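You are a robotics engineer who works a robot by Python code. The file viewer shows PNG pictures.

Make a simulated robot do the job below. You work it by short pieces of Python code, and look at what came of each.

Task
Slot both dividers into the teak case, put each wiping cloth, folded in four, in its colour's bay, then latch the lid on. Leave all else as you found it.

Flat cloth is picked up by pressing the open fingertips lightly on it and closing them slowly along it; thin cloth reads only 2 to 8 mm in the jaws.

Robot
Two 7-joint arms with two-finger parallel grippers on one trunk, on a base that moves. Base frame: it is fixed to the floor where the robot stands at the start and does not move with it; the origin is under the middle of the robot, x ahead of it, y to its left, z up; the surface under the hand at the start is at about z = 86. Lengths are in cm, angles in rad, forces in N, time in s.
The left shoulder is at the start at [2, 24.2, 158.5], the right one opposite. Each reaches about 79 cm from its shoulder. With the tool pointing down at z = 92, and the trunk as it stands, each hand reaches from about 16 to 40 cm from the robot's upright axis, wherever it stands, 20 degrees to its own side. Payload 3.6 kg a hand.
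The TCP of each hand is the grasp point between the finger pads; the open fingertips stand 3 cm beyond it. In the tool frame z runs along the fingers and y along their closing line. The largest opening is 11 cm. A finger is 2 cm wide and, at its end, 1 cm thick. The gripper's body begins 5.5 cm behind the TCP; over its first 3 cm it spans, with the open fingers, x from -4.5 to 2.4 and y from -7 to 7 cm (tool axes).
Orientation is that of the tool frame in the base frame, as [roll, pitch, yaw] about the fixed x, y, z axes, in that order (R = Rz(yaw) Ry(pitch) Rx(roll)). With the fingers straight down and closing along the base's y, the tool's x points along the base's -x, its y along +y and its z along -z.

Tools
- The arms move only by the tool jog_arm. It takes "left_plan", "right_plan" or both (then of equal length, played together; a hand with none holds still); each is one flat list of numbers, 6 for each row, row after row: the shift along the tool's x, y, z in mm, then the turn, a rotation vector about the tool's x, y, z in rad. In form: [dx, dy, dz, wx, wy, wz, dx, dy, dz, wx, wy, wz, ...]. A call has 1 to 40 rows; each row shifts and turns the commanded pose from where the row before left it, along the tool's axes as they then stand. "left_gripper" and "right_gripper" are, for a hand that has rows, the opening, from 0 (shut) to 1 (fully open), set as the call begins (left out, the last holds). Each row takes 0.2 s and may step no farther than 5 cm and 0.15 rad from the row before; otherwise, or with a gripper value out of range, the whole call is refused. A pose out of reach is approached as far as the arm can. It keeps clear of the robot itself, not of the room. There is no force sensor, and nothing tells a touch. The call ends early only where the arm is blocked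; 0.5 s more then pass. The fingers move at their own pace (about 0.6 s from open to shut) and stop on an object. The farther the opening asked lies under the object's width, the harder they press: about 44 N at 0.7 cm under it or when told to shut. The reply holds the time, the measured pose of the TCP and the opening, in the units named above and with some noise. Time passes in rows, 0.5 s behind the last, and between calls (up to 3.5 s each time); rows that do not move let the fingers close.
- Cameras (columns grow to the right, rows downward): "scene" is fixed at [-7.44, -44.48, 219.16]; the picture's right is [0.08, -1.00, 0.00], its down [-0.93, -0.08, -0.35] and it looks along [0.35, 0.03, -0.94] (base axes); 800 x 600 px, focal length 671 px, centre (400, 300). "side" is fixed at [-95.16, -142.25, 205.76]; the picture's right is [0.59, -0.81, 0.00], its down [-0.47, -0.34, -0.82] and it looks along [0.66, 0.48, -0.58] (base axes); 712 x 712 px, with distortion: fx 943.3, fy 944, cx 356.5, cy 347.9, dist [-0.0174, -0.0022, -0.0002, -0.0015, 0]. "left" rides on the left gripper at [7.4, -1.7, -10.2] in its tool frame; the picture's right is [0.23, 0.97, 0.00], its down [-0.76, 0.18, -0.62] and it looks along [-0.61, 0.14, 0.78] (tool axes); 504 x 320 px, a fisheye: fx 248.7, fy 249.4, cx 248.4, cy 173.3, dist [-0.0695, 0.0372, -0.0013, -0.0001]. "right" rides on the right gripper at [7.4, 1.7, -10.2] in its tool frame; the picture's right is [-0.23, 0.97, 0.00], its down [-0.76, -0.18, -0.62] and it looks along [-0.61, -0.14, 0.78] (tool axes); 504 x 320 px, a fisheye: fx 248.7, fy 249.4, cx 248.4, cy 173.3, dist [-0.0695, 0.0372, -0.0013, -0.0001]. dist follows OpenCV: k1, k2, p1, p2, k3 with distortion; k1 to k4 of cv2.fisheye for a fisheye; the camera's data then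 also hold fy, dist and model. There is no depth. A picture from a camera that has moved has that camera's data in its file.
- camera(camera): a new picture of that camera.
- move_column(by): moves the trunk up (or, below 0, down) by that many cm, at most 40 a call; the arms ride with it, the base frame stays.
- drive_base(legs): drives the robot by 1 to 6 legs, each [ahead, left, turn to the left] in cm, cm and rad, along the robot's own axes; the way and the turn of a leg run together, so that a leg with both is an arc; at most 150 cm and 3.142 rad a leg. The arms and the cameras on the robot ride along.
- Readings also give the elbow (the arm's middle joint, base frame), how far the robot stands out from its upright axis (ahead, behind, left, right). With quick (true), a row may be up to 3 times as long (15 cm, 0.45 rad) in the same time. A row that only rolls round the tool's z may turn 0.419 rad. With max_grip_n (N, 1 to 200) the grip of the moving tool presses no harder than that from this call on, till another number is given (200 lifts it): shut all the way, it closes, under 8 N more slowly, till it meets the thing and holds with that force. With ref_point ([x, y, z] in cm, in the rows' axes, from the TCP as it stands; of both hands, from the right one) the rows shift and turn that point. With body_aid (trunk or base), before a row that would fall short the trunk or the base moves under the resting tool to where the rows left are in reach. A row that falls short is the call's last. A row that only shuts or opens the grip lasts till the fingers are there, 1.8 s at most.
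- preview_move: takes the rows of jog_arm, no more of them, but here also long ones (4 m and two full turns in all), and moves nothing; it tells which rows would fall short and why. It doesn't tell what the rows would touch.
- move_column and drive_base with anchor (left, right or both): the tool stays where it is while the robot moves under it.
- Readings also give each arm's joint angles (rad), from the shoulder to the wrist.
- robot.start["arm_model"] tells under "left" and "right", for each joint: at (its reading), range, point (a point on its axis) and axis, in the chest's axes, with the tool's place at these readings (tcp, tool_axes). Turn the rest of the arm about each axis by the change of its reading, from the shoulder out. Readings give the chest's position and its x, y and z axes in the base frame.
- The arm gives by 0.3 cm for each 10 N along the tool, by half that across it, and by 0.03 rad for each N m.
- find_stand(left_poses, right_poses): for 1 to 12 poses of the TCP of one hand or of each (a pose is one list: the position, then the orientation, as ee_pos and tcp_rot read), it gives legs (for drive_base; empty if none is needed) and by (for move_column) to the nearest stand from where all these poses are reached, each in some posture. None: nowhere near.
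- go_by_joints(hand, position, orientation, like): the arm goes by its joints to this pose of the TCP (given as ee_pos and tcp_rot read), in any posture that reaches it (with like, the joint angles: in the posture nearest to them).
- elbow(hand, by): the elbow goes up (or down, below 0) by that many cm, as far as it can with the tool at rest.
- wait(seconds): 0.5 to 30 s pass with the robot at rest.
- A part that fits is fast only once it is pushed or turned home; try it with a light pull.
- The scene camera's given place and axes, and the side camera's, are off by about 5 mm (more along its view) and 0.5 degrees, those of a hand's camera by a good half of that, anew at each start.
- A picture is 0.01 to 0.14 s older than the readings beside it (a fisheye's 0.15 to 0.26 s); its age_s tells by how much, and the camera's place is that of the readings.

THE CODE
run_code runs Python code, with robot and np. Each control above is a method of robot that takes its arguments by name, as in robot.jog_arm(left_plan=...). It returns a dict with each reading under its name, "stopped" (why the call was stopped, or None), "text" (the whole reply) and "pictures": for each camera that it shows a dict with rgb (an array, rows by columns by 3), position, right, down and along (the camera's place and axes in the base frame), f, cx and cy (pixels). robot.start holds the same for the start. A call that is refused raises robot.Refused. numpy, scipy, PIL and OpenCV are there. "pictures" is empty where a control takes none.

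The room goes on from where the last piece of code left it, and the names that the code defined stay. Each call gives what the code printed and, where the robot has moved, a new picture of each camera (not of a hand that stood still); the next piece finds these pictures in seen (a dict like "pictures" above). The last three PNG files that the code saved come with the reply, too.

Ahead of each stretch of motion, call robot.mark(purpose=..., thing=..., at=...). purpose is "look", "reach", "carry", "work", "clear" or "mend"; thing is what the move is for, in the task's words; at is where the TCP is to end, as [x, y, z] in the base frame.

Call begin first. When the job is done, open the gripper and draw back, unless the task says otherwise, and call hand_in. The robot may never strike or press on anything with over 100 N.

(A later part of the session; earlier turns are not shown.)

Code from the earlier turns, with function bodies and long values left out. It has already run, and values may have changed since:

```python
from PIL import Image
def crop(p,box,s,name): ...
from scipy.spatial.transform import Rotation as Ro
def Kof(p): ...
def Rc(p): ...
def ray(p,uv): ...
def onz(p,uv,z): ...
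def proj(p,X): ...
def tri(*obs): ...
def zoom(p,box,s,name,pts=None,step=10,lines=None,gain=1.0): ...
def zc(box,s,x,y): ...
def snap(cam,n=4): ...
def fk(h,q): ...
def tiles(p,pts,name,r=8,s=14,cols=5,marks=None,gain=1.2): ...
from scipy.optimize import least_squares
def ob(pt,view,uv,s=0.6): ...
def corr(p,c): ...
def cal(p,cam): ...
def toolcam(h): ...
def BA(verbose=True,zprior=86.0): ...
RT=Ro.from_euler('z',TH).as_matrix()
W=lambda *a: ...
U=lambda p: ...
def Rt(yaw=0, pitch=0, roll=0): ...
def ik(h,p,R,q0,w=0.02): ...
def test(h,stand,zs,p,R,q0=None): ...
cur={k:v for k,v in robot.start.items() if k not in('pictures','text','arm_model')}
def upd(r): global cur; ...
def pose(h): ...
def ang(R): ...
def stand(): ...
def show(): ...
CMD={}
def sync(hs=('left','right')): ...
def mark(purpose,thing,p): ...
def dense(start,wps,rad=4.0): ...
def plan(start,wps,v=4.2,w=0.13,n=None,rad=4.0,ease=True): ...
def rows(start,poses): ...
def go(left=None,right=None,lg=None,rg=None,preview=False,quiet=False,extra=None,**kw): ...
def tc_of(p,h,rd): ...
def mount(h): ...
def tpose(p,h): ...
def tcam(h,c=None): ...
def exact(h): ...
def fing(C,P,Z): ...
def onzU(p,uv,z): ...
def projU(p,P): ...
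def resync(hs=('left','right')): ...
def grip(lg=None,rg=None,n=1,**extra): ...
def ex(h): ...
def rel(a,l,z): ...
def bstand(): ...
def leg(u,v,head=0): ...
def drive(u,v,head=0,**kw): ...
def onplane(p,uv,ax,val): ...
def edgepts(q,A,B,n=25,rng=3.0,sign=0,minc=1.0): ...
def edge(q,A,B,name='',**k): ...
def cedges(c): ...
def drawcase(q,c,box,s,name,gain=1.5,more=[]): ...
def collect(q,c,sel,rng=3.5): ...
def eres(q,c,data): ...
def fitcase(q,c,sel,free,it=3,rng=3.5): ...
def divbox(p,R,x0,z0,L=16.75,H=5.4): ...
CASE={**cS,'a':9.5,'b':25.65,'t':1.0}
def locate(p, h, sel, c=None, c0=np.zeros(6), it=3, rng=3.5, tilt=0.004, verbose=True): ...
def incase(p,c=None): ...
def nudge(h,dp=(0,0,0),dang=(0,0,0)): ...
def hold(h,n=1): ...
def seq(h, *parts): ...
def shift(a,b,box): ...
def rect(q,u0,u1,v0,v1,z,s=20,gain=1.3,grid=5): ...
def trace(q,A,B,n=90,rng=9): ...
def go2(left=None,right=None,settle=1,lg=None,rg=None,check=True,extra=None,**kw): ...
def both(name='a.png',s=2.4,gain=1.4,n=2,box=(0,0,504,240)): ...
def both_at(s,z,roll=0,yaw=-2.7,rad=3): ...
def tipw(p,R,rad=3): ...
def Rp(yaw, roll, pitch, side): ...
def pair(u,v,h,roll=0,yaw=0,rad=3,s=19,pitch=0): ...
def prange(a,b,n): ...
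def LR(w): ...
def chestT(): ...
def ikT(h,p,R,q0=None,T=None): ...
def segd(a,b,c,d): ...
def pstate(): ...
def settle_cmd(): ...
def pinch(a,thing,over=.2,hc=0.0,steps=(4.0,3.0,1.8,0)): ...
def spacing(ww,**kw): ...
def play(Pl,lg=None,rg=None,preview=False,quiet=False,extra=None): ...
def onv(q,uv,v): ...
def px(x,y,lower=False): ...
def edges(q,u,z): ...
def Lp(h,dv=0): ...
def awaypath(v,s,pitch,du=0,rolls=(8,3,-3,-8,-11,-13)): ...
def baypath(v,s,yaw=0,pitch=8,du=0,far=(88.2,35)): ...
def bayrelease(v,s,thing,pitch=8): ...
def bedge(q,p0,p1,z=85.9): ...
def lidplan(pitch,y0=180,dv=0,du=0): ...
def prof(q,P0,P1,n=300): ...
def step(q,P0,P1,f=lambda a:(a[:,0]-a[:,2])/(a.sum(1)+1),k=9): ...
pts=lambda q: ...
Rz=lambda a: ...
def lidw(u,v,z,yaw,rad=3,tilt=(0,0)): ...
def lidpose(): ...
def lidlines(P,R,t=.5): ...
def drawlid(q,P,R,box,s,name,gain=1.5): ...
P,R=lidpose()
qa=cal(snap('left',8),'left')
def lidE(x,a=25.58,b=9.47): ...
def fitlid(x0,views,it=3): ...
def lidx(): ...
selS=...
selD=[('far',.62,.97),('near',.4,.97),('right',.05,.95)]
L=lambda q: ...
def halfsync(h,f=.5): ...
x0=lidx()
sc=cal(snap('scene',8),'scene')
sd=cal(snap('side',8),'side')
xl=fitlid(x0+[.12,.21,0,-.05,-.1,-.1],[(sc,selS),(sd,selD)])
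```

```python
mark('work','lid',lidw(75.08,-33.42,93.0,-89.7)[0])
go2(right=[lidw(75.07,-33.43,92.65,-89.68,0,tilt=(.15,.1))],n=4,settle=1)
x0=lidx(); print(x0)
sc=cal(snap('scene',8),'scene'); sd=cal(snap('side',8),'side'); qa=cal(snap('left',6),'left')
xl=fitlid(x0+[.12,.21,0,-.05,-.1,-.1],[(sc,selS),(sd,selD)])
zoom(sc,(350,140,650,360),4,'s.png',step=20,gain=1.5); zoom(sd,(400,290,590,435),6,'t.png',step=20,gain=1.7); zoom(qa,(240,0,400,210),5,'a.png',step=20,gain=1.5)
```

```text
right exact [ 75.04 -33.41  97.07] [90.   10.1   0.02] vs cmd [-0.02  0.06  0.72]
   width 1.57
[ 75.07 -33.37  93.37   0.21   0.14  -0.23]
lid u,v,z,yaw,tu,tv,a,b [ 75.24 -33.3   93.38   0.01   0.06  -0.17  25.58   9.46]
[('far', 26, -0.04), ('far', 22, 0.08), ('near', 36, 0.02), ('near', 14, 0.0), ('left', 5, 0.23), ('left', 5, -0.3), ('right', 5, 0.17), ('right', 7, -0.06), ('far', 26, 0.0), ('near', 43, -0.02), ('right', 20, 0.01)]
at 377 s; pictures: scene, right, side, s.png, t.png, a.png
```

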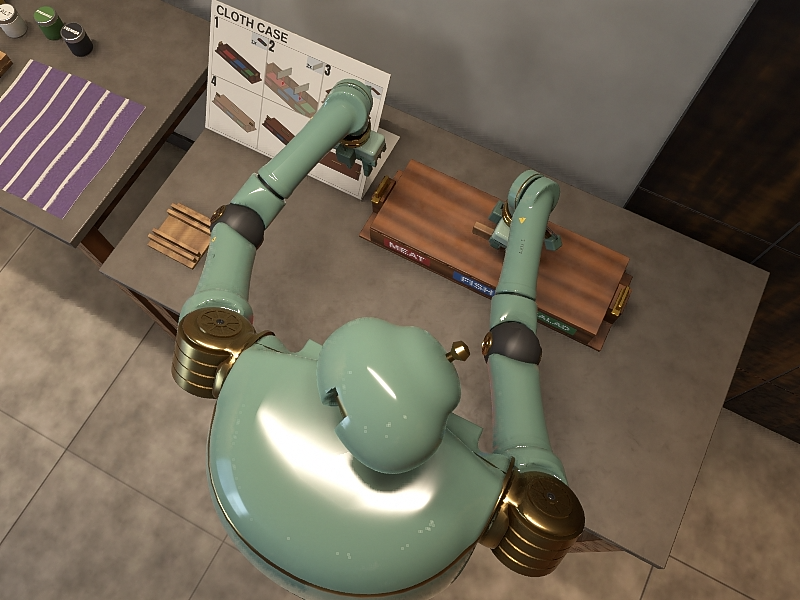

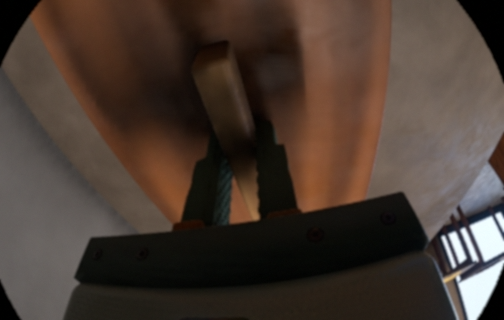

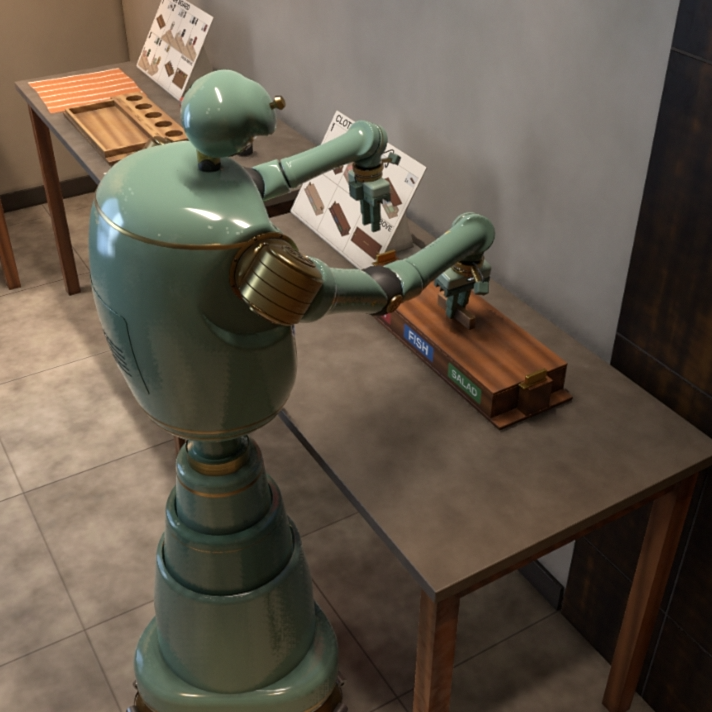

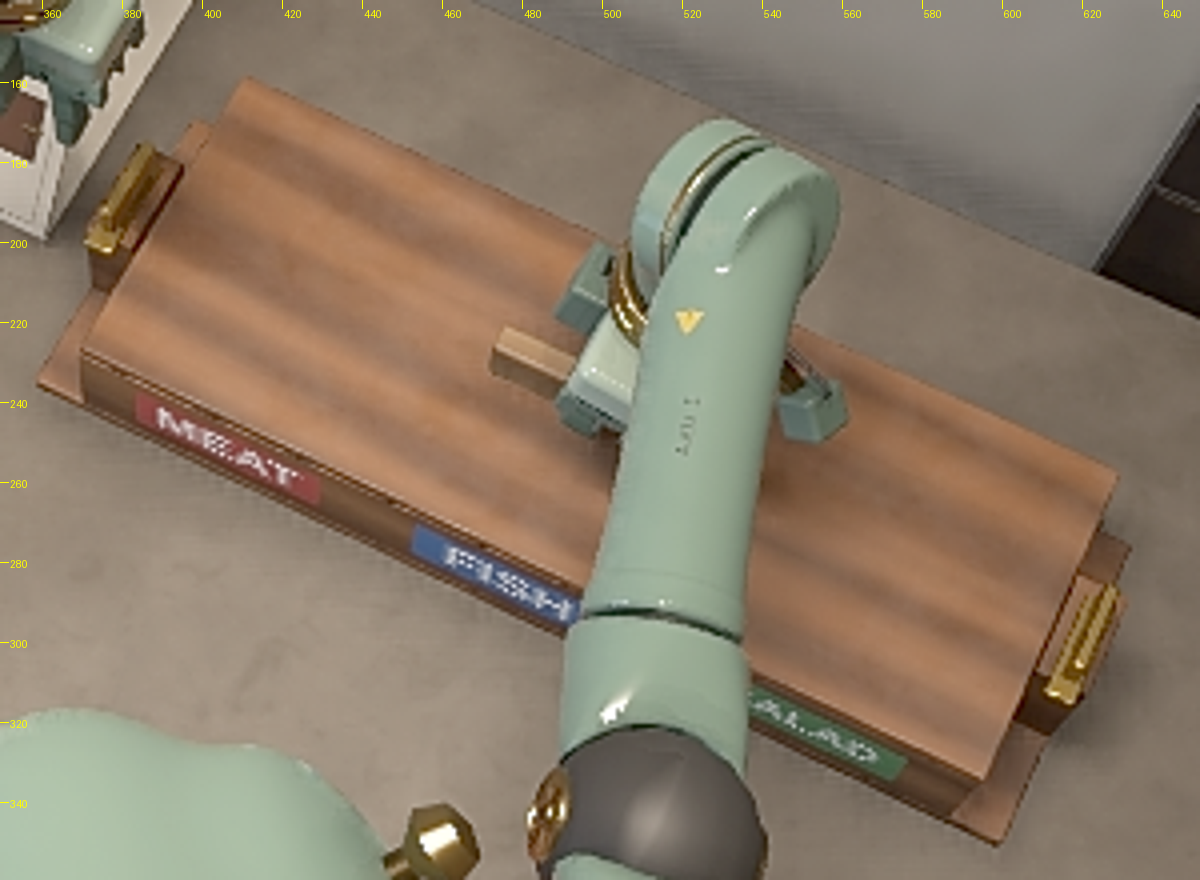

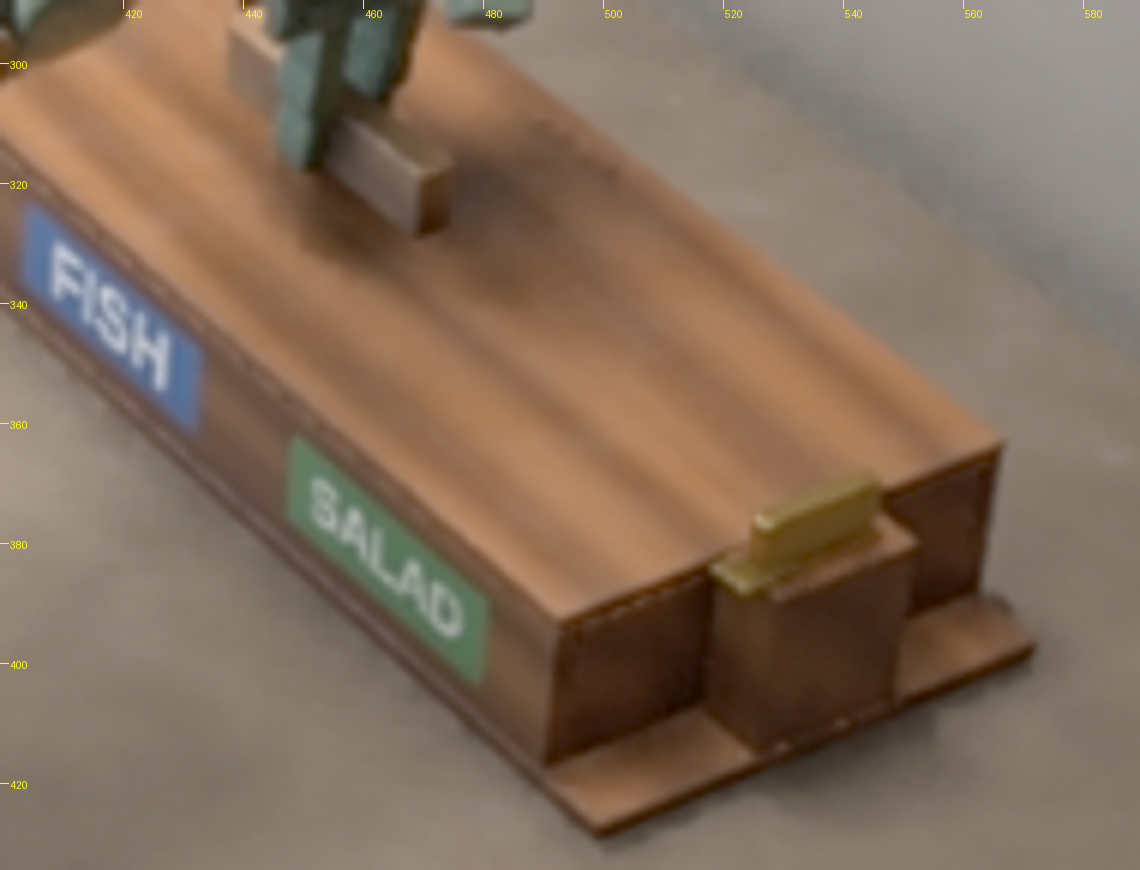

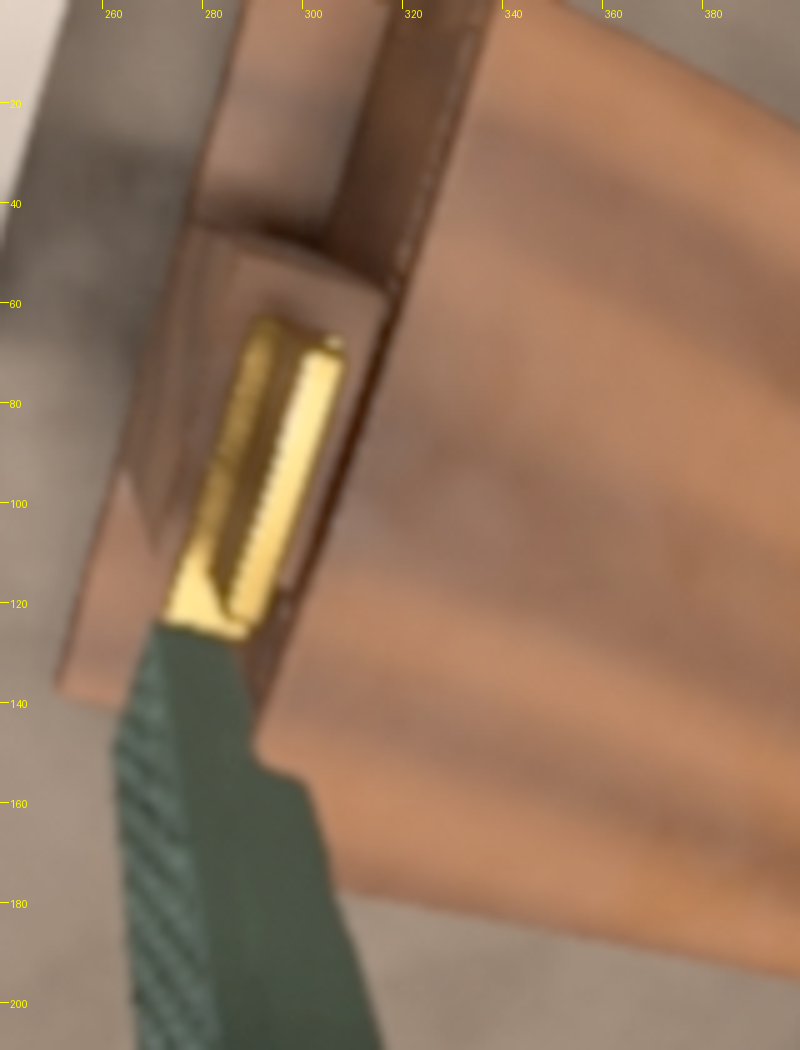

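```python
sc=cal(snap('scene',16),'scene'); sd=cal(snap('side',16),'side')
zoom(sd,(483,355,575,432),13,'t.png',step=5,gain=1.9)
zoom(sc,(585,265,640,345),13,'s.png',step=5,gain=1.7)
zoom(sc,(355,165,410,245),13,'b.png',step=5,gain=1.7)
```

```text
at 377 s; pictures: t.png, s.png, b.png
```

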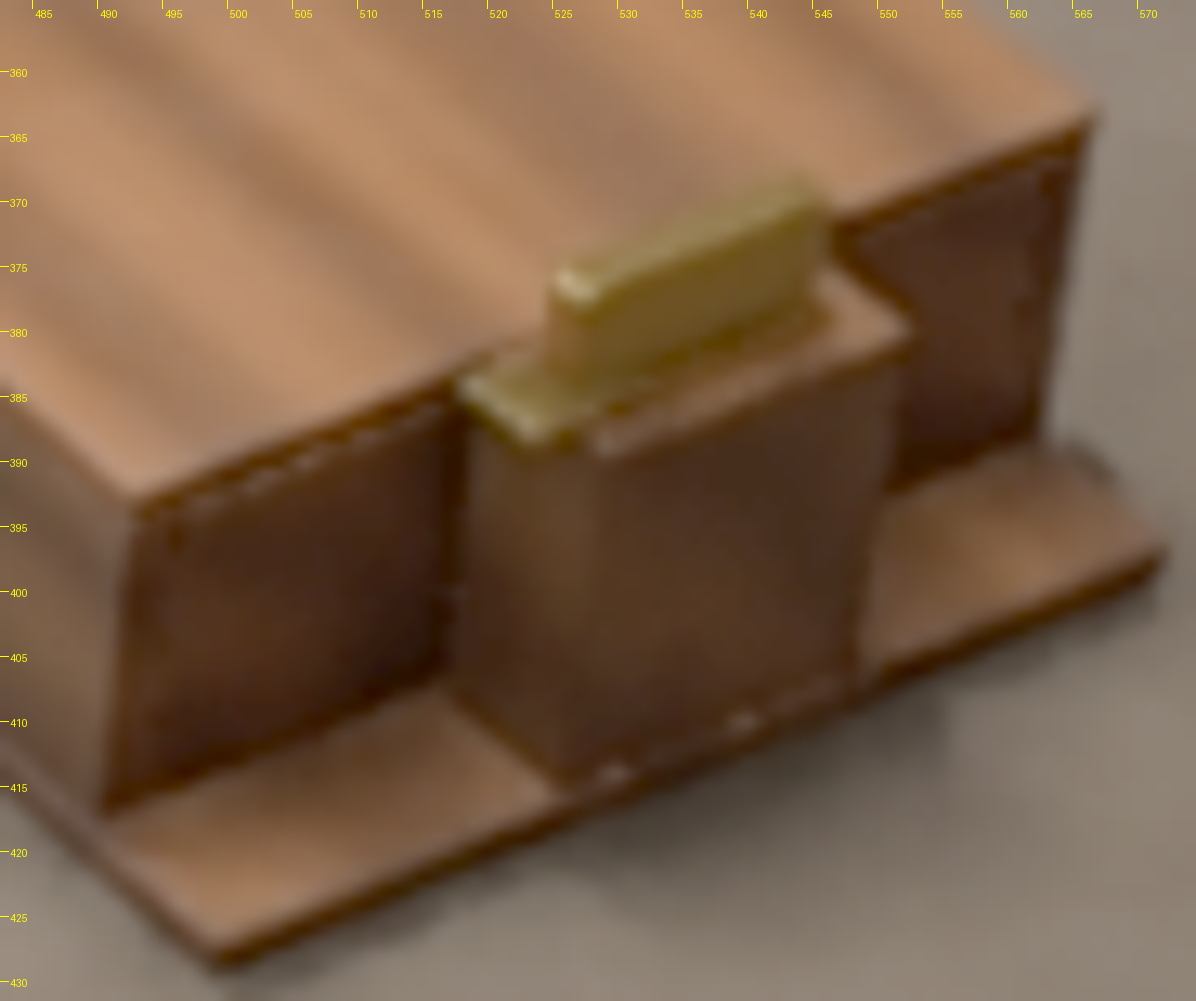

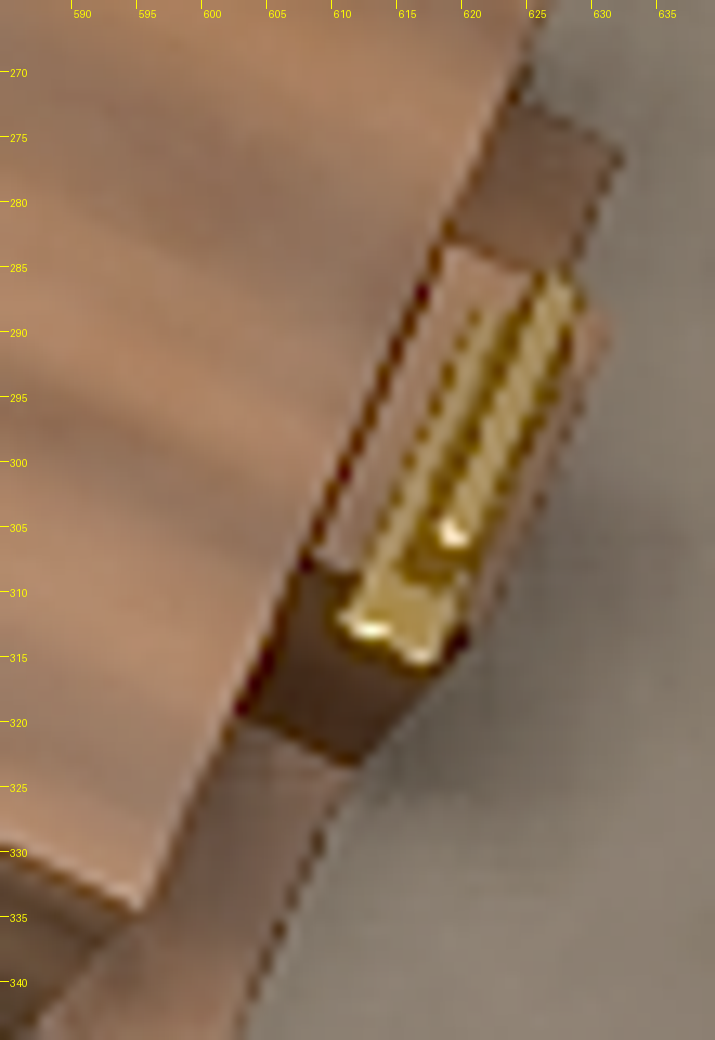

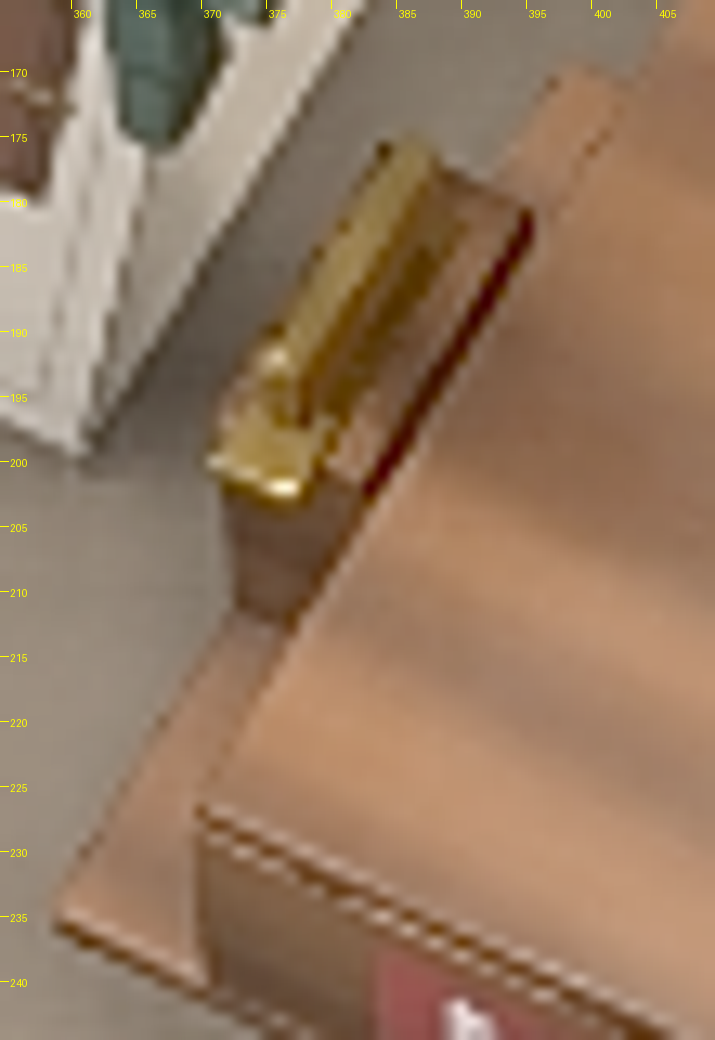

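```python
for nm,a_,b_ in [('post far outer',(631.5,289.2),(552.3,379.7)),('post near outer',(621.3,313.3),(528.6,389.4)),('lid NR',(595.4,334.3),(492.7,393.4)),('lid FR',(628.6,257.8),(567,363.2)),
                 ('tongue in',(610.8,312.2),(518.0,384.2)),('tongue out',(617.5,315.3),(523.6,387.8)),('tab near',(619.3,305.6),(526.6,376.3)),('tab far',(627.5,285.6),(544.5,369)),('base NR',(598.8,349.5),(499.3,427.6)),('base FR',(632.3,276.2),(571.8,396.6))]:
    P,e=tri((sc,a_),(sd,b_)); print(nm,U(P),np.round(e,1).tolist())
# brightness across the lid's right end, down the wall
for u_ in (68,70,81,83):
    P,a=prof(sd,(u_,-58.87,94.2),(u_,-58.87,91.6),27); print(u_,' '.join(f'{z:.1f}:{g:.0f}' for z,g in zip(P[:,2],a[:,0])))
for v_ in (-30,-44,-56):
    P,a=prof(sd,(65.76,v_,94.2),(65.76,v_,91.6),27); print(v_,' '.join(f'{z:.1f}:{g:.0f}' for z,g in zip(P[:,2],a[:,0])))
```

```text
post far outer [ 78.24 -61.77  93.49] [[0.2, -0.2], [-0.3, 0.1]]
post near outer [ 72.3  -61.81  93.51] [[-0.0, 0.0], [0.0, -0.0]]
lid NR [ 65.84 -58.91  93.18] [[-0.1, 0.1], [0.2, -0.1]]
lid FR [ 84.74 -58.76  93.18] [[0.2, -0.2], [-0.2, 0.1]]
tongue in [ 71.3  -59.8   93.87] [[-0.2, 0.2], [0.2, -0.1]]
tongue out [ 71.41 -61.26  93.87] [[0.1, -0.1], [-0.2, 0.1]]
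tab near [ 72.53 -60.55  95.79] [[-0.0, 0.0], [0.0, -0.0]]
tab far [ 77.25 -60.41  95.72] [[-0.4, 0.3], [0.4, -0.2]]
base NR [ 66.07 -61.6   86.37] [[0.0, -0.0], [-0.0, 0.0]]
base FR [ 84.64 -61.75  86.71] [[-0.2, 0.2], [0.3, -0.1]]
68 94.2:118 94.1:117 94.0:115 93.9:114 93.8:110 93.7:109 93.6:102 93.5:92 93.4:80 93.3:63 93.2:49 93.1:37 93.0:32 92.9:33 92.8:34 92.7:38 92.6:39 92.5:36 92.4:32 92.3:29 92.2:27 92.1:25 92.0:25 91.9:24 91.8:24 91.7:23 91.6:23
70 94.2:134 94.1:135 94.0:136 93.9:137 93.8:136 93.7:136 93.6:134 93.5:122 93.4:107 93.3:88 93.2:68 93.1:53 93.0:42 92.9:40 92.8:40 92.7:39 92.6:39 92.5:37 92.4:34 92.3:31 92.2:29 92.1:28 92.0:27 91.9:27 91.8:27 91.7:26 91.6:25
81 94.2:100 94.1:102 94.0:103 93.9:105 93.8:107 93.7:105 93.6:103 93.5:95 93.4:81 93.3:68 93.2:51 93.1:41 93.0:33 92.9:28 92.8:30 92.7:29 92.6:28 92.5:27 92.4:26 92.3:26 92.2:26 92.1:26 92.0:26 91.9:26 91.8:26 91.7:26 91.6:27
83 94.2:126 94.1:126 94.0:124 93.9:124 93.8:123 93.7:117 93.6:111 93.5:100 93.4:82 93.3:66 93.2:49 93.1:39 93.0:32 92.9:27 92.8:27 92.7:27 92.6:26 92.5:26 92.4:25 92.3:24 92.2:23 92.1:22 92.0:22 91.9:22 91.8:22 91.7:22 91.6:23
-30 94.2:163 94.1:161 94.0:158 93.9:152 93.8:149 93.7:143 93.6:136 93.5:130 93.4:118 93.3:108 93.2:98 93.1:86 93.0:79 92.9:74 92.8:73 92.7:74 92.6:73 92.5:72 92.4:70 92.3:68 92.2:66 92.1:64 92.0:63 91.9:62 91.8:61 91.7:60 91.6:60
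-44 94.2:120 94.1:121 94.0:121 93.9:121 93.8:119 93.7:118 93.6:113 93.5:107 93.4:100 93.3:91 93.2:82 93.1:73 93.0:67 92.9:64 92.8:63 92.7:64 92.6:65 92.5:65 92.4:64 92.3:62 92.2:60 92.1:58 92.0:57 91.9:56 91.8:55 91.7:55 91.6:54
-56 94.2:141 94.1:142 94.0:144 93.9:145 93.8:143 93.7:141 93.6:134 93.5:122 93.4:109 93.3:93 93.2:81 93.1:72 93.0:66 92.9:65 92.8:64 92.7:63 92.6:62 92.5:61 92.4:60 92.3:59 92.2:57 92.1:55 92.0:53 91.9:50 91.8:48 91.7:47 91.6:46
at 377 s; pictures: none, as the robot has not moved
```

```python
PV={'left':np.array([75.0,-6.1]),'right':np.array([75.05,-60.6])}
for pit in (0,-8):
  for h,sg in(('left',-1),('right',1)):
    q=None
    for y in (180,150,120,90):
        p,R,_=tipw((*PV[h],94.3),Rt(sg*y,pit)); q,e,el=ikT(h,p,R,q); print(pit,h,y,np.round(q,2),round(float(e),2),el[3].round(1))
up=CMD['right'][0]+np.array([0,0,7.0])
Rw=[(up,CMD['right'][1],2.5),tipw((74.5,-48,101),Rt(130,4),4),tipw((*PV['right'],97.6),Rt(180,0),0),tipw((*PV['right'],94.3),Rt(180,0),0),tipw((*PV['right'],94.3),Rt(90,0),0)]
Lw=[tipw((*PV['left'],97.6),Rt(-180,0),0),tipw((*PV['left'],94.3),Rt(-180,0),0),tipw((*PV['left'],94.3),Rt(-90,0),0)]
go(left=Lw,right=Rw,preview=True,v=8,w=.3)
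```

```text
0 left 180 [ 0.96  0.38 -0.64  1.08  1.47 -2.16 -2.07] 0.0 [ 47.1   1.3 113.9]
0 left 150 [ 0.96  0.37 -0.62  1.08  1.46 -2.17 -1.54] 0.0 [ 47.1   1.  113.8]
0 left 120 [ 0.95  0.36 -0.59  1.08  1.44 -2.18 -1.02] 0.0 [ 47.    0.8 113.5]
0 left 90 [ 0.94  0.34 -0.56  1.08  1.42 -2.2  -0.5 ] 0.0 [ 47.    0.4 113.3]
0 right 180 [ 0.9   0.31 -0.42  1.08  2.85  2.26 -0.6 ] 0.0 [ 46.7 -65.2 112.4]
0 right 150 [ 0.88  0.25 -0.31  1.08  2.7   2.31 -0.17] 0.0 [ 46.7 -63.7 111.7]
0 right 120 [ 0.86  0.19 -0.2   1.08  2.55  2.35  0.26] 0.0 [ 46.6 -62.3 111.2]
0 right 90 [ 0.86  0.13 -0.09  1.08  2.41  2.38  0.7 ] 0.0 [ 46.6 -60.7 110.9]
-8 left 180 [ 0.86  0.45 -0.62  1.29  1.38 -2.04 -2.06] 0.0 [ 44.8   3.3 112.2]
-8 left 150 [ 0.87  0.39 -0.61  1.26  1.32 -2.13 -1.5 ] 0.0 [ 45.3   1.9 111.9]
-8 left 120 [ 0.89  0.33 -0.57  1.19  1.29 -2.22 -0.96] 0.0 [ 46.2  -0.1 112. ]
-8 left 90 [ 0.92  0.26 -0.51  1.08  1.26 -2.31 -0.45] 0.0 [ 47.2  -2.  112.5]
-8 right 180 [ 0.78  0.33 -0.36  1.28  2.85  2.17 -0.52] 0.0 [ 44.3 -66.1 109.9]
-8 right 150 [ 0.78  0.25 -0.3   1.26  2.64  2.26 -0.1 ] 0.0 [ 44.7 -63.9 109.5]
-8 right 120 [ 0.81  0.18 -0.25  1.19  2.46  2.33  0.32] 0.0 [ 45.5 -61.8 109.8]
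-8 right 90 [ 0.86  0.11 -0.18  1.08  2.31  2.39  0.74] 0.0 [ 46.7 -59.9 110.8]
13 rows: every row is in reach
at 377 s; pictures: scene, side
```

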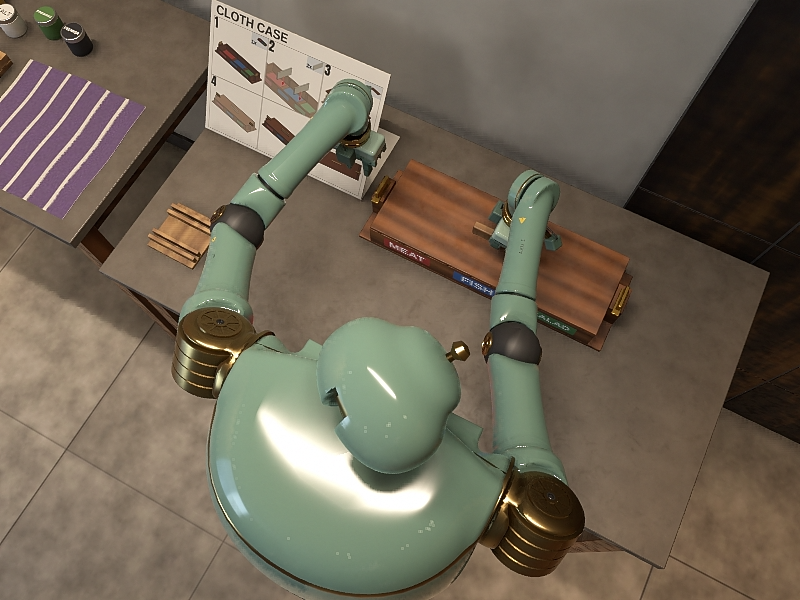

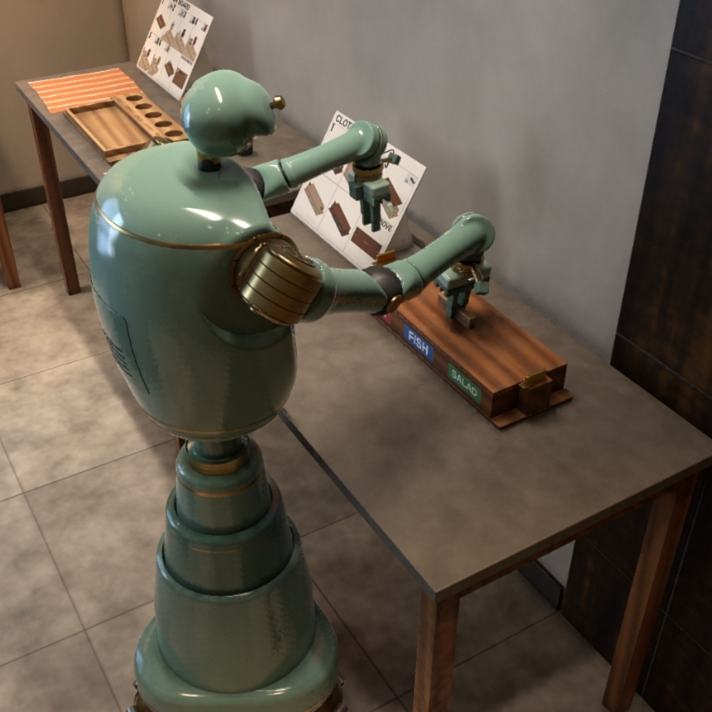

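```python
print(Rw); print(Lw); print(CMD)
show()
```

```text
[(array([ 75.06, -33.47, 103.35]), array([[ 0.  , -1.  , -0.01],
       [-0.98, -0.  ,  0.18],
       [-0.18,  0.01, -0.98]]), 2.5), (array([ 74.64, -48.17, 104.19]), array([[ 0.64, -0.77, -0.04],
       [-0.76, -0.64,  0.05],
       [-0.07,  0.  , -1.  ]]), 4), (array([ 75.05, -60.6 , 100.8 ]), array([[ 1., -0.,  0.],
       [-0., -1.,  0.],
       [ 0.,  0., -1.]]), 0), (array([ 75.05, -60.6 ,  97.5 ]), array([[ 1., -0.,  0.],
       [-0., -1.,  0.],
       [ 0.,  0., -1.]]), 0), (array([ 75.05, -60.6 ,  97.5 ]), array([[-0., -1.,  0.],
       [-1.,  0.,  0.],
       [ 0.,  0., -1.]]), 0)]
[(array([ 75. ,  -6.1, 100.8]), array([[ 1.,  0.,  0.],
       [ 0., -1.,  0.],
       [ 0.,  0., -1.]]), 0), (array([75. , -6.1, 97.5]), array([[ 1.,  0.,  0.],
       [ 0., -1.,  0.],
       [ 0.,  0., -1.]]), 0), (array([75. , -6.1, 97.5]), array([[-0.,  1.,  0.],
       [ 1.,  0.,  0.],
       [ 0.,  0., -1.]]), 0)]
{'left': (array([ 72.78,  -2.  , 104.69]), array([[ 1.  ,  0.  ,  0.07],
       [ 0.  , -1.  ,  0.  ],
       [ 0.07,  0.  , -1.  ]])), 'right': (array([ 75.06, -33.47,  96.35]), array([[ 0.  , -1.  , -0.01],
       [-0.98, -0.  ,  0.18],
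       [-0.18,  0.01, -0.98]]))}
left [ 72.86  -1.73 104.4 ] [-179.99   -3.61   -0.26] w 2.96 q [ 0.94  0.55 -0.56  1.37  1.72 -2.4  -1.87] elb [ 44.91   6.35 114.61]
right [ 75.11 -33.53  97.  ] [89.89 10.14 -0.03] w 1.57 q [ 0.98 -0.39  0.03  0.73  2.39  2.    1.19] elb [ 47.29 -45.24 115.3 ]
chest [ 20.51 -32.77 130.61] head 0.09 t 377.4
at 377 s; pictures: none, as the robot has not moved
```

```python
ps=snap('scene',4); pd=snap('side',4)
zoom(ps,(350,140,650,360),4,'a.png',step=0)
zoom(pd,(400,290,590,435),6,'b.png',step=0)
qa,qb=both('c.png',s=2.2,box=(0,0,504,320))
```

```text
at 377 s; pictures: a.png, b.png, c.png
```

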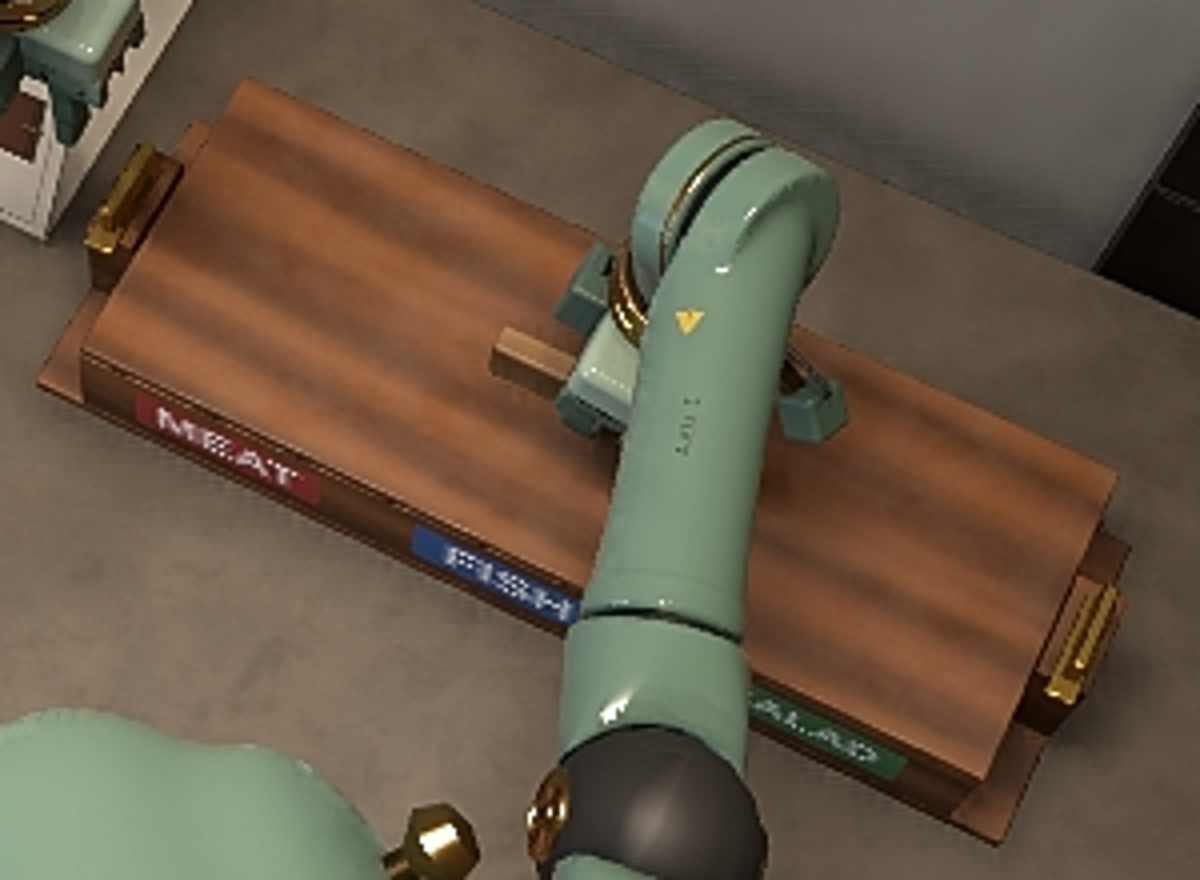

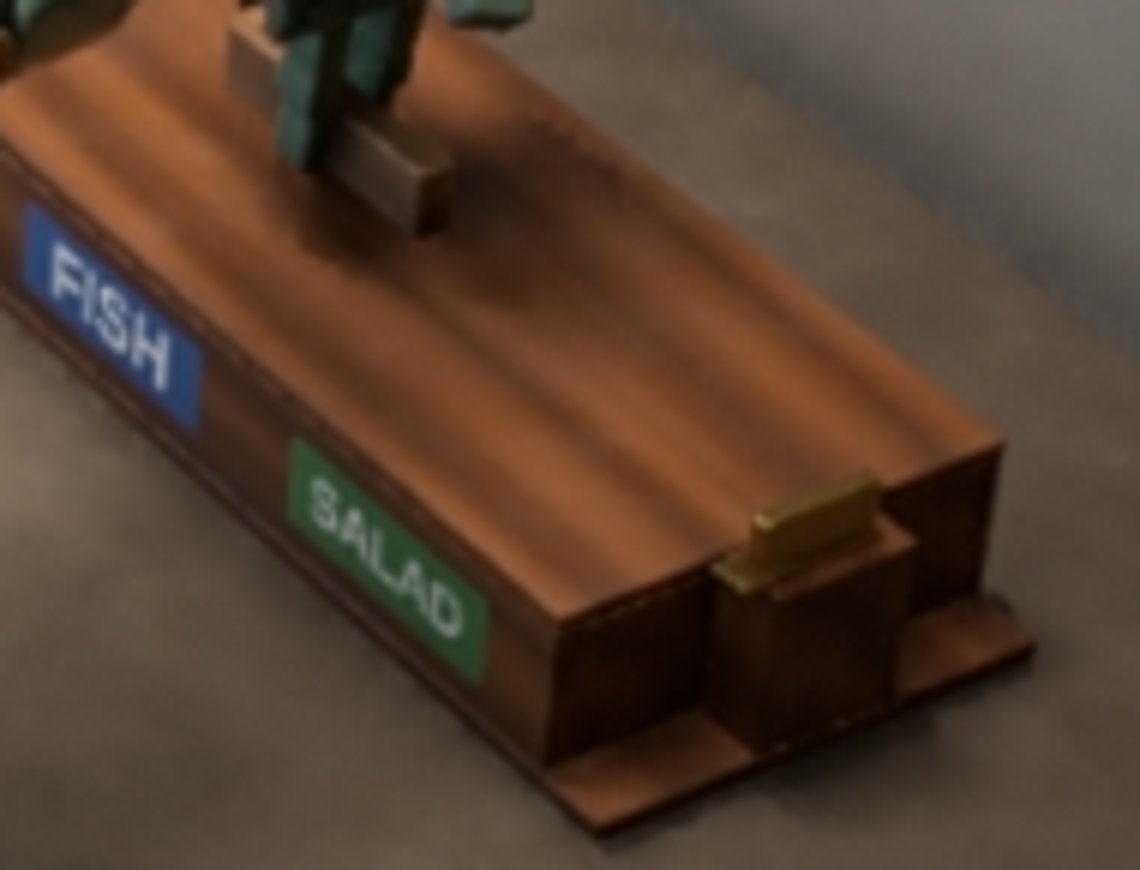

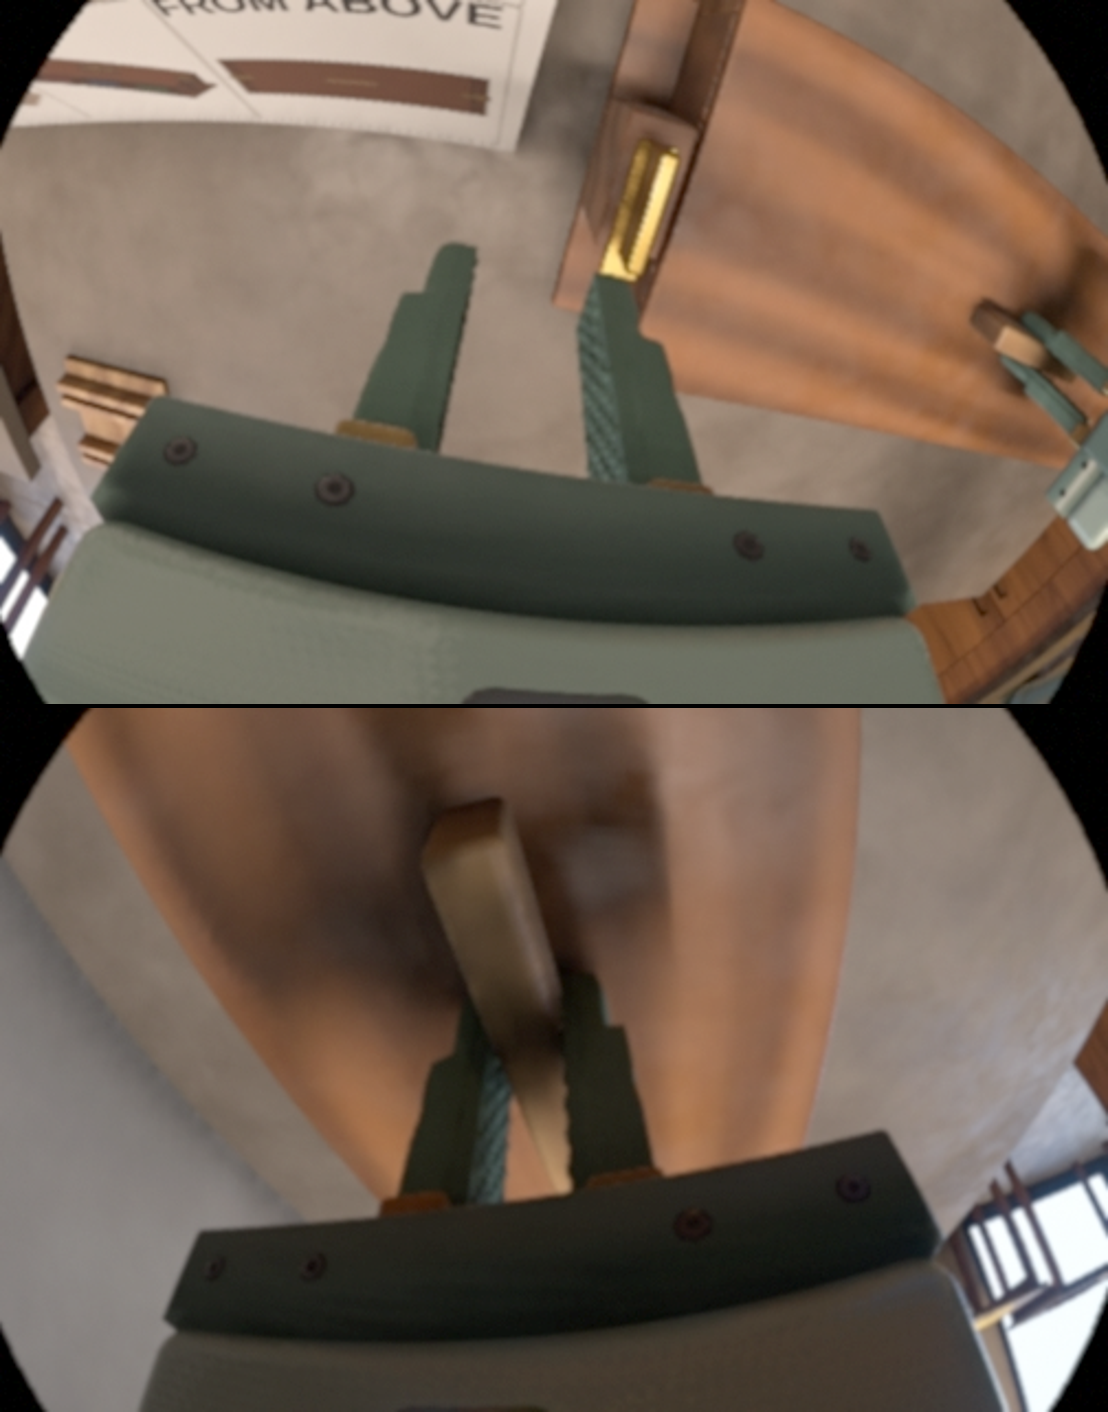

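```python
p,R=CMD['right']
mark('clear','lid',p+[0,0,7])
play({'right':[(p+[0,0,0.35],R),(p+[0,0,0.62],R)]},quiet=True)
play({'right':hold('right',2)},rg=3.2,quiet=True)
print(cur['right_width']); ex('right')
go(left=Lw[:1],right=Rw[:3],preview=True)
```

```text
3.19
right exact [ 74.84 -33.51  97.1 ] [90.29 10.06 -0.09] vs cmd [-0.23 -0.04  0.13]
15 rows: every row is in reach
at 379 s; pictures: scene, right, side
```

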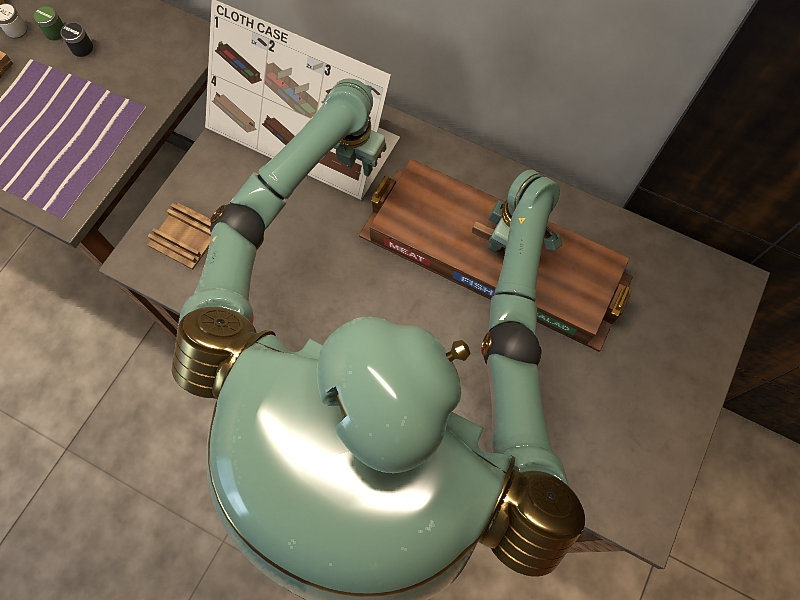

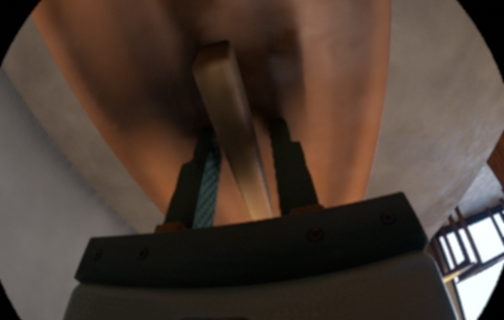

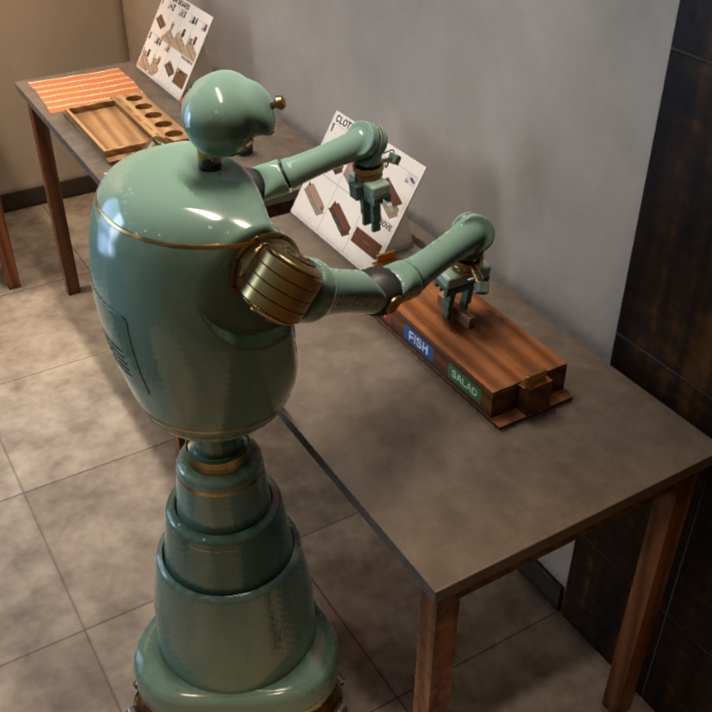

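```python
mark('reach','latches',Rw[2][0])
go2(left=Lw[:1],right=Rw[:3],lg=3.2,rg=3.2)
qa,qb=both('c.png',s=2.4,box=(60,0,444,260))
show()
```

```text
left exact [ 74.96  -5.79 100.53] [179.7   -0.04  -0.11] vs cmd [-0.04  0.31 -0.27]
   width 3.16
right exact [ 75.03 -60.51 100.79] [179.96  -0.1    0.01] vs cmd [-0.02  0.09 -0.01]
   width 3.19
left [ 74.94  -5.8  100.54] [179.73  -0.    -0.21] w 3.16 q [ 0.98  0.39 -0.61  1.14  1.56 -2.29 -1.98] elb [ 47.19   1.76 114.44]
right [ 75.04 -60.56 100.94] [-179.93   -0.23    0.03] w 3.19 q [ 0.91  0.26 -0.3   1.15  2.6   2.48 -0.8 ] elb [ 46.92 -63.94 112.5 ]
chest [ 20.42 -32.65 130.73] head 0.10 t 382.5
at 383 s; pictures: scene, right, left, side, c.png
```

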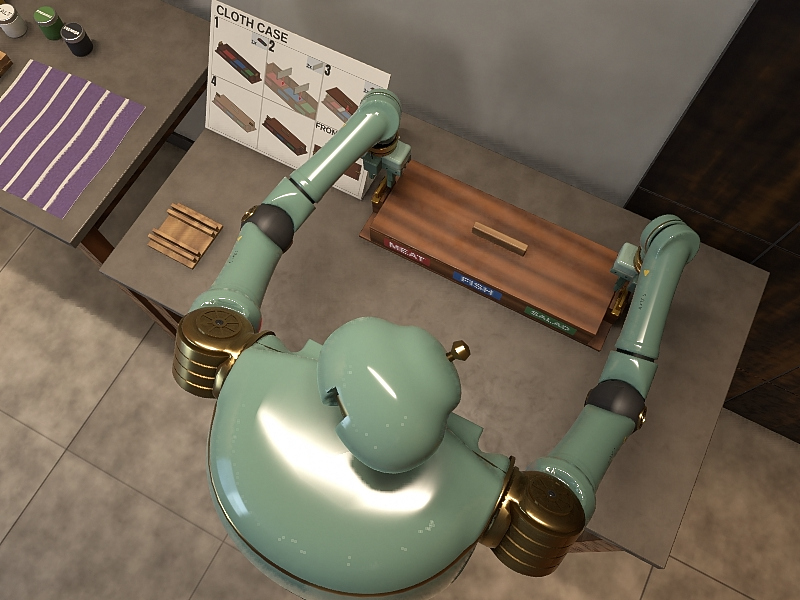

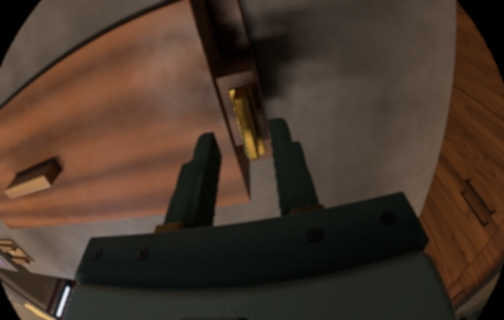

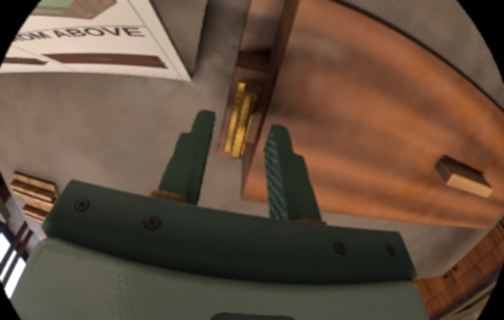

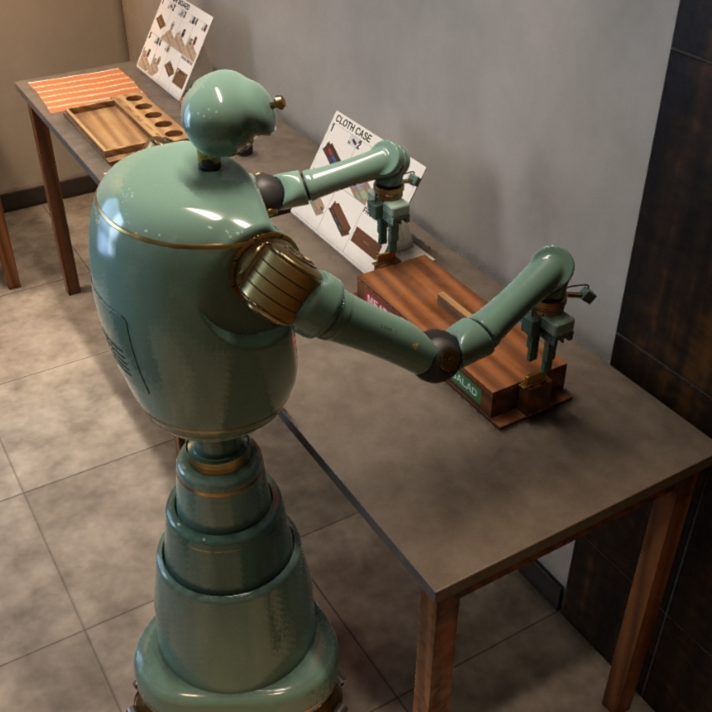

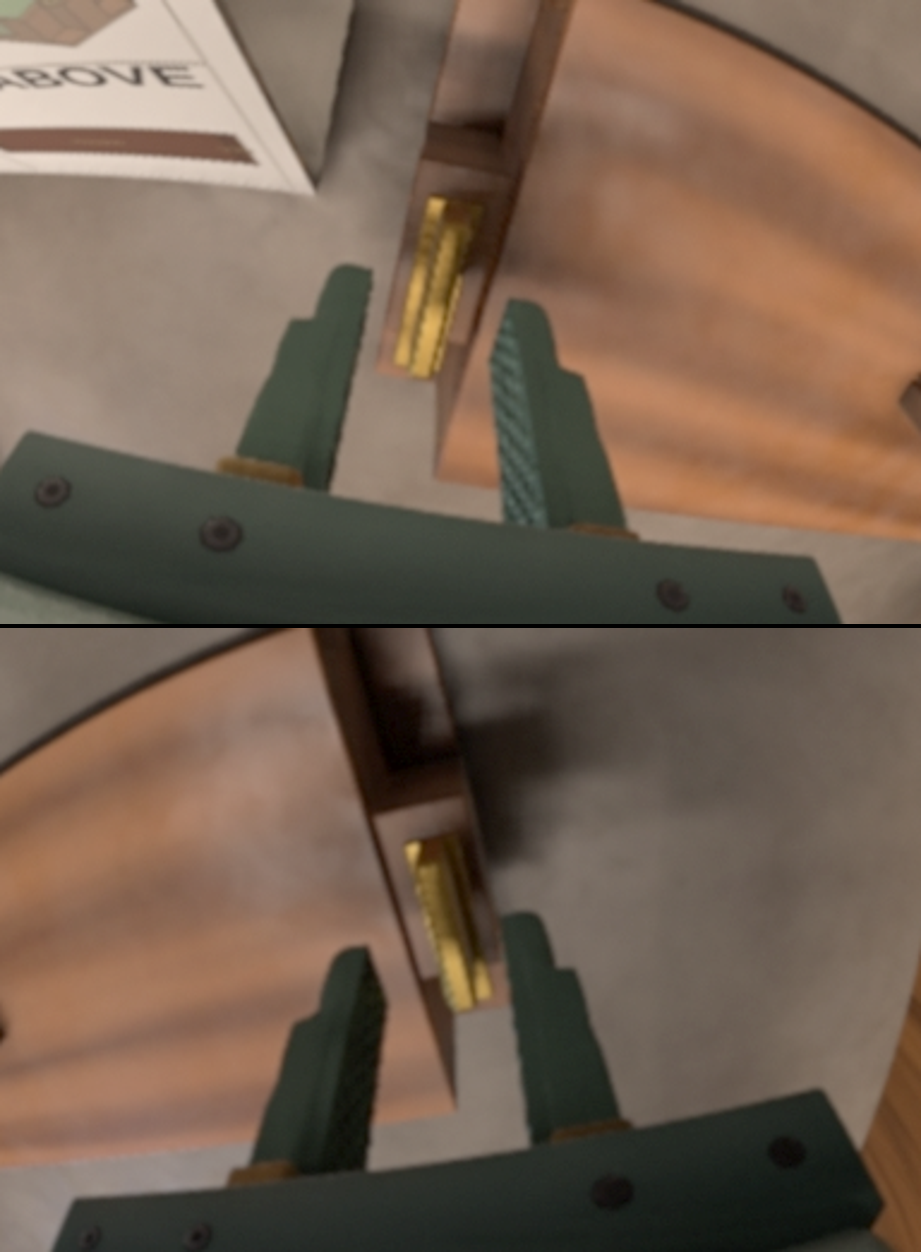

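```python
qa=cal(snap('left',5),'left'); qb=cal(snap('right',5),'right')
def toim(x): return x if isinstance(x,Image.Image) else Image.fromarray(x)
ims=[]
for q,v0 in((qa,-6.0),(qb,-60.5)):
    row=[toim(rect(q,70,80,v0-3,v0+3,z,60,1.4,1)) for z in(93.5,95.8)]
    ims+=row
Wd=sum(i.width+6 for i in ims); im=Image.new('RGB',(Wd,ims[0].height)); x=0
for i in ims: im.paste(i,(x,0)); x+=i.width+6
im.save('a.png'); print(im.size)
```

```text
(1464, 600)
at 383 s; pictures: a.png
```

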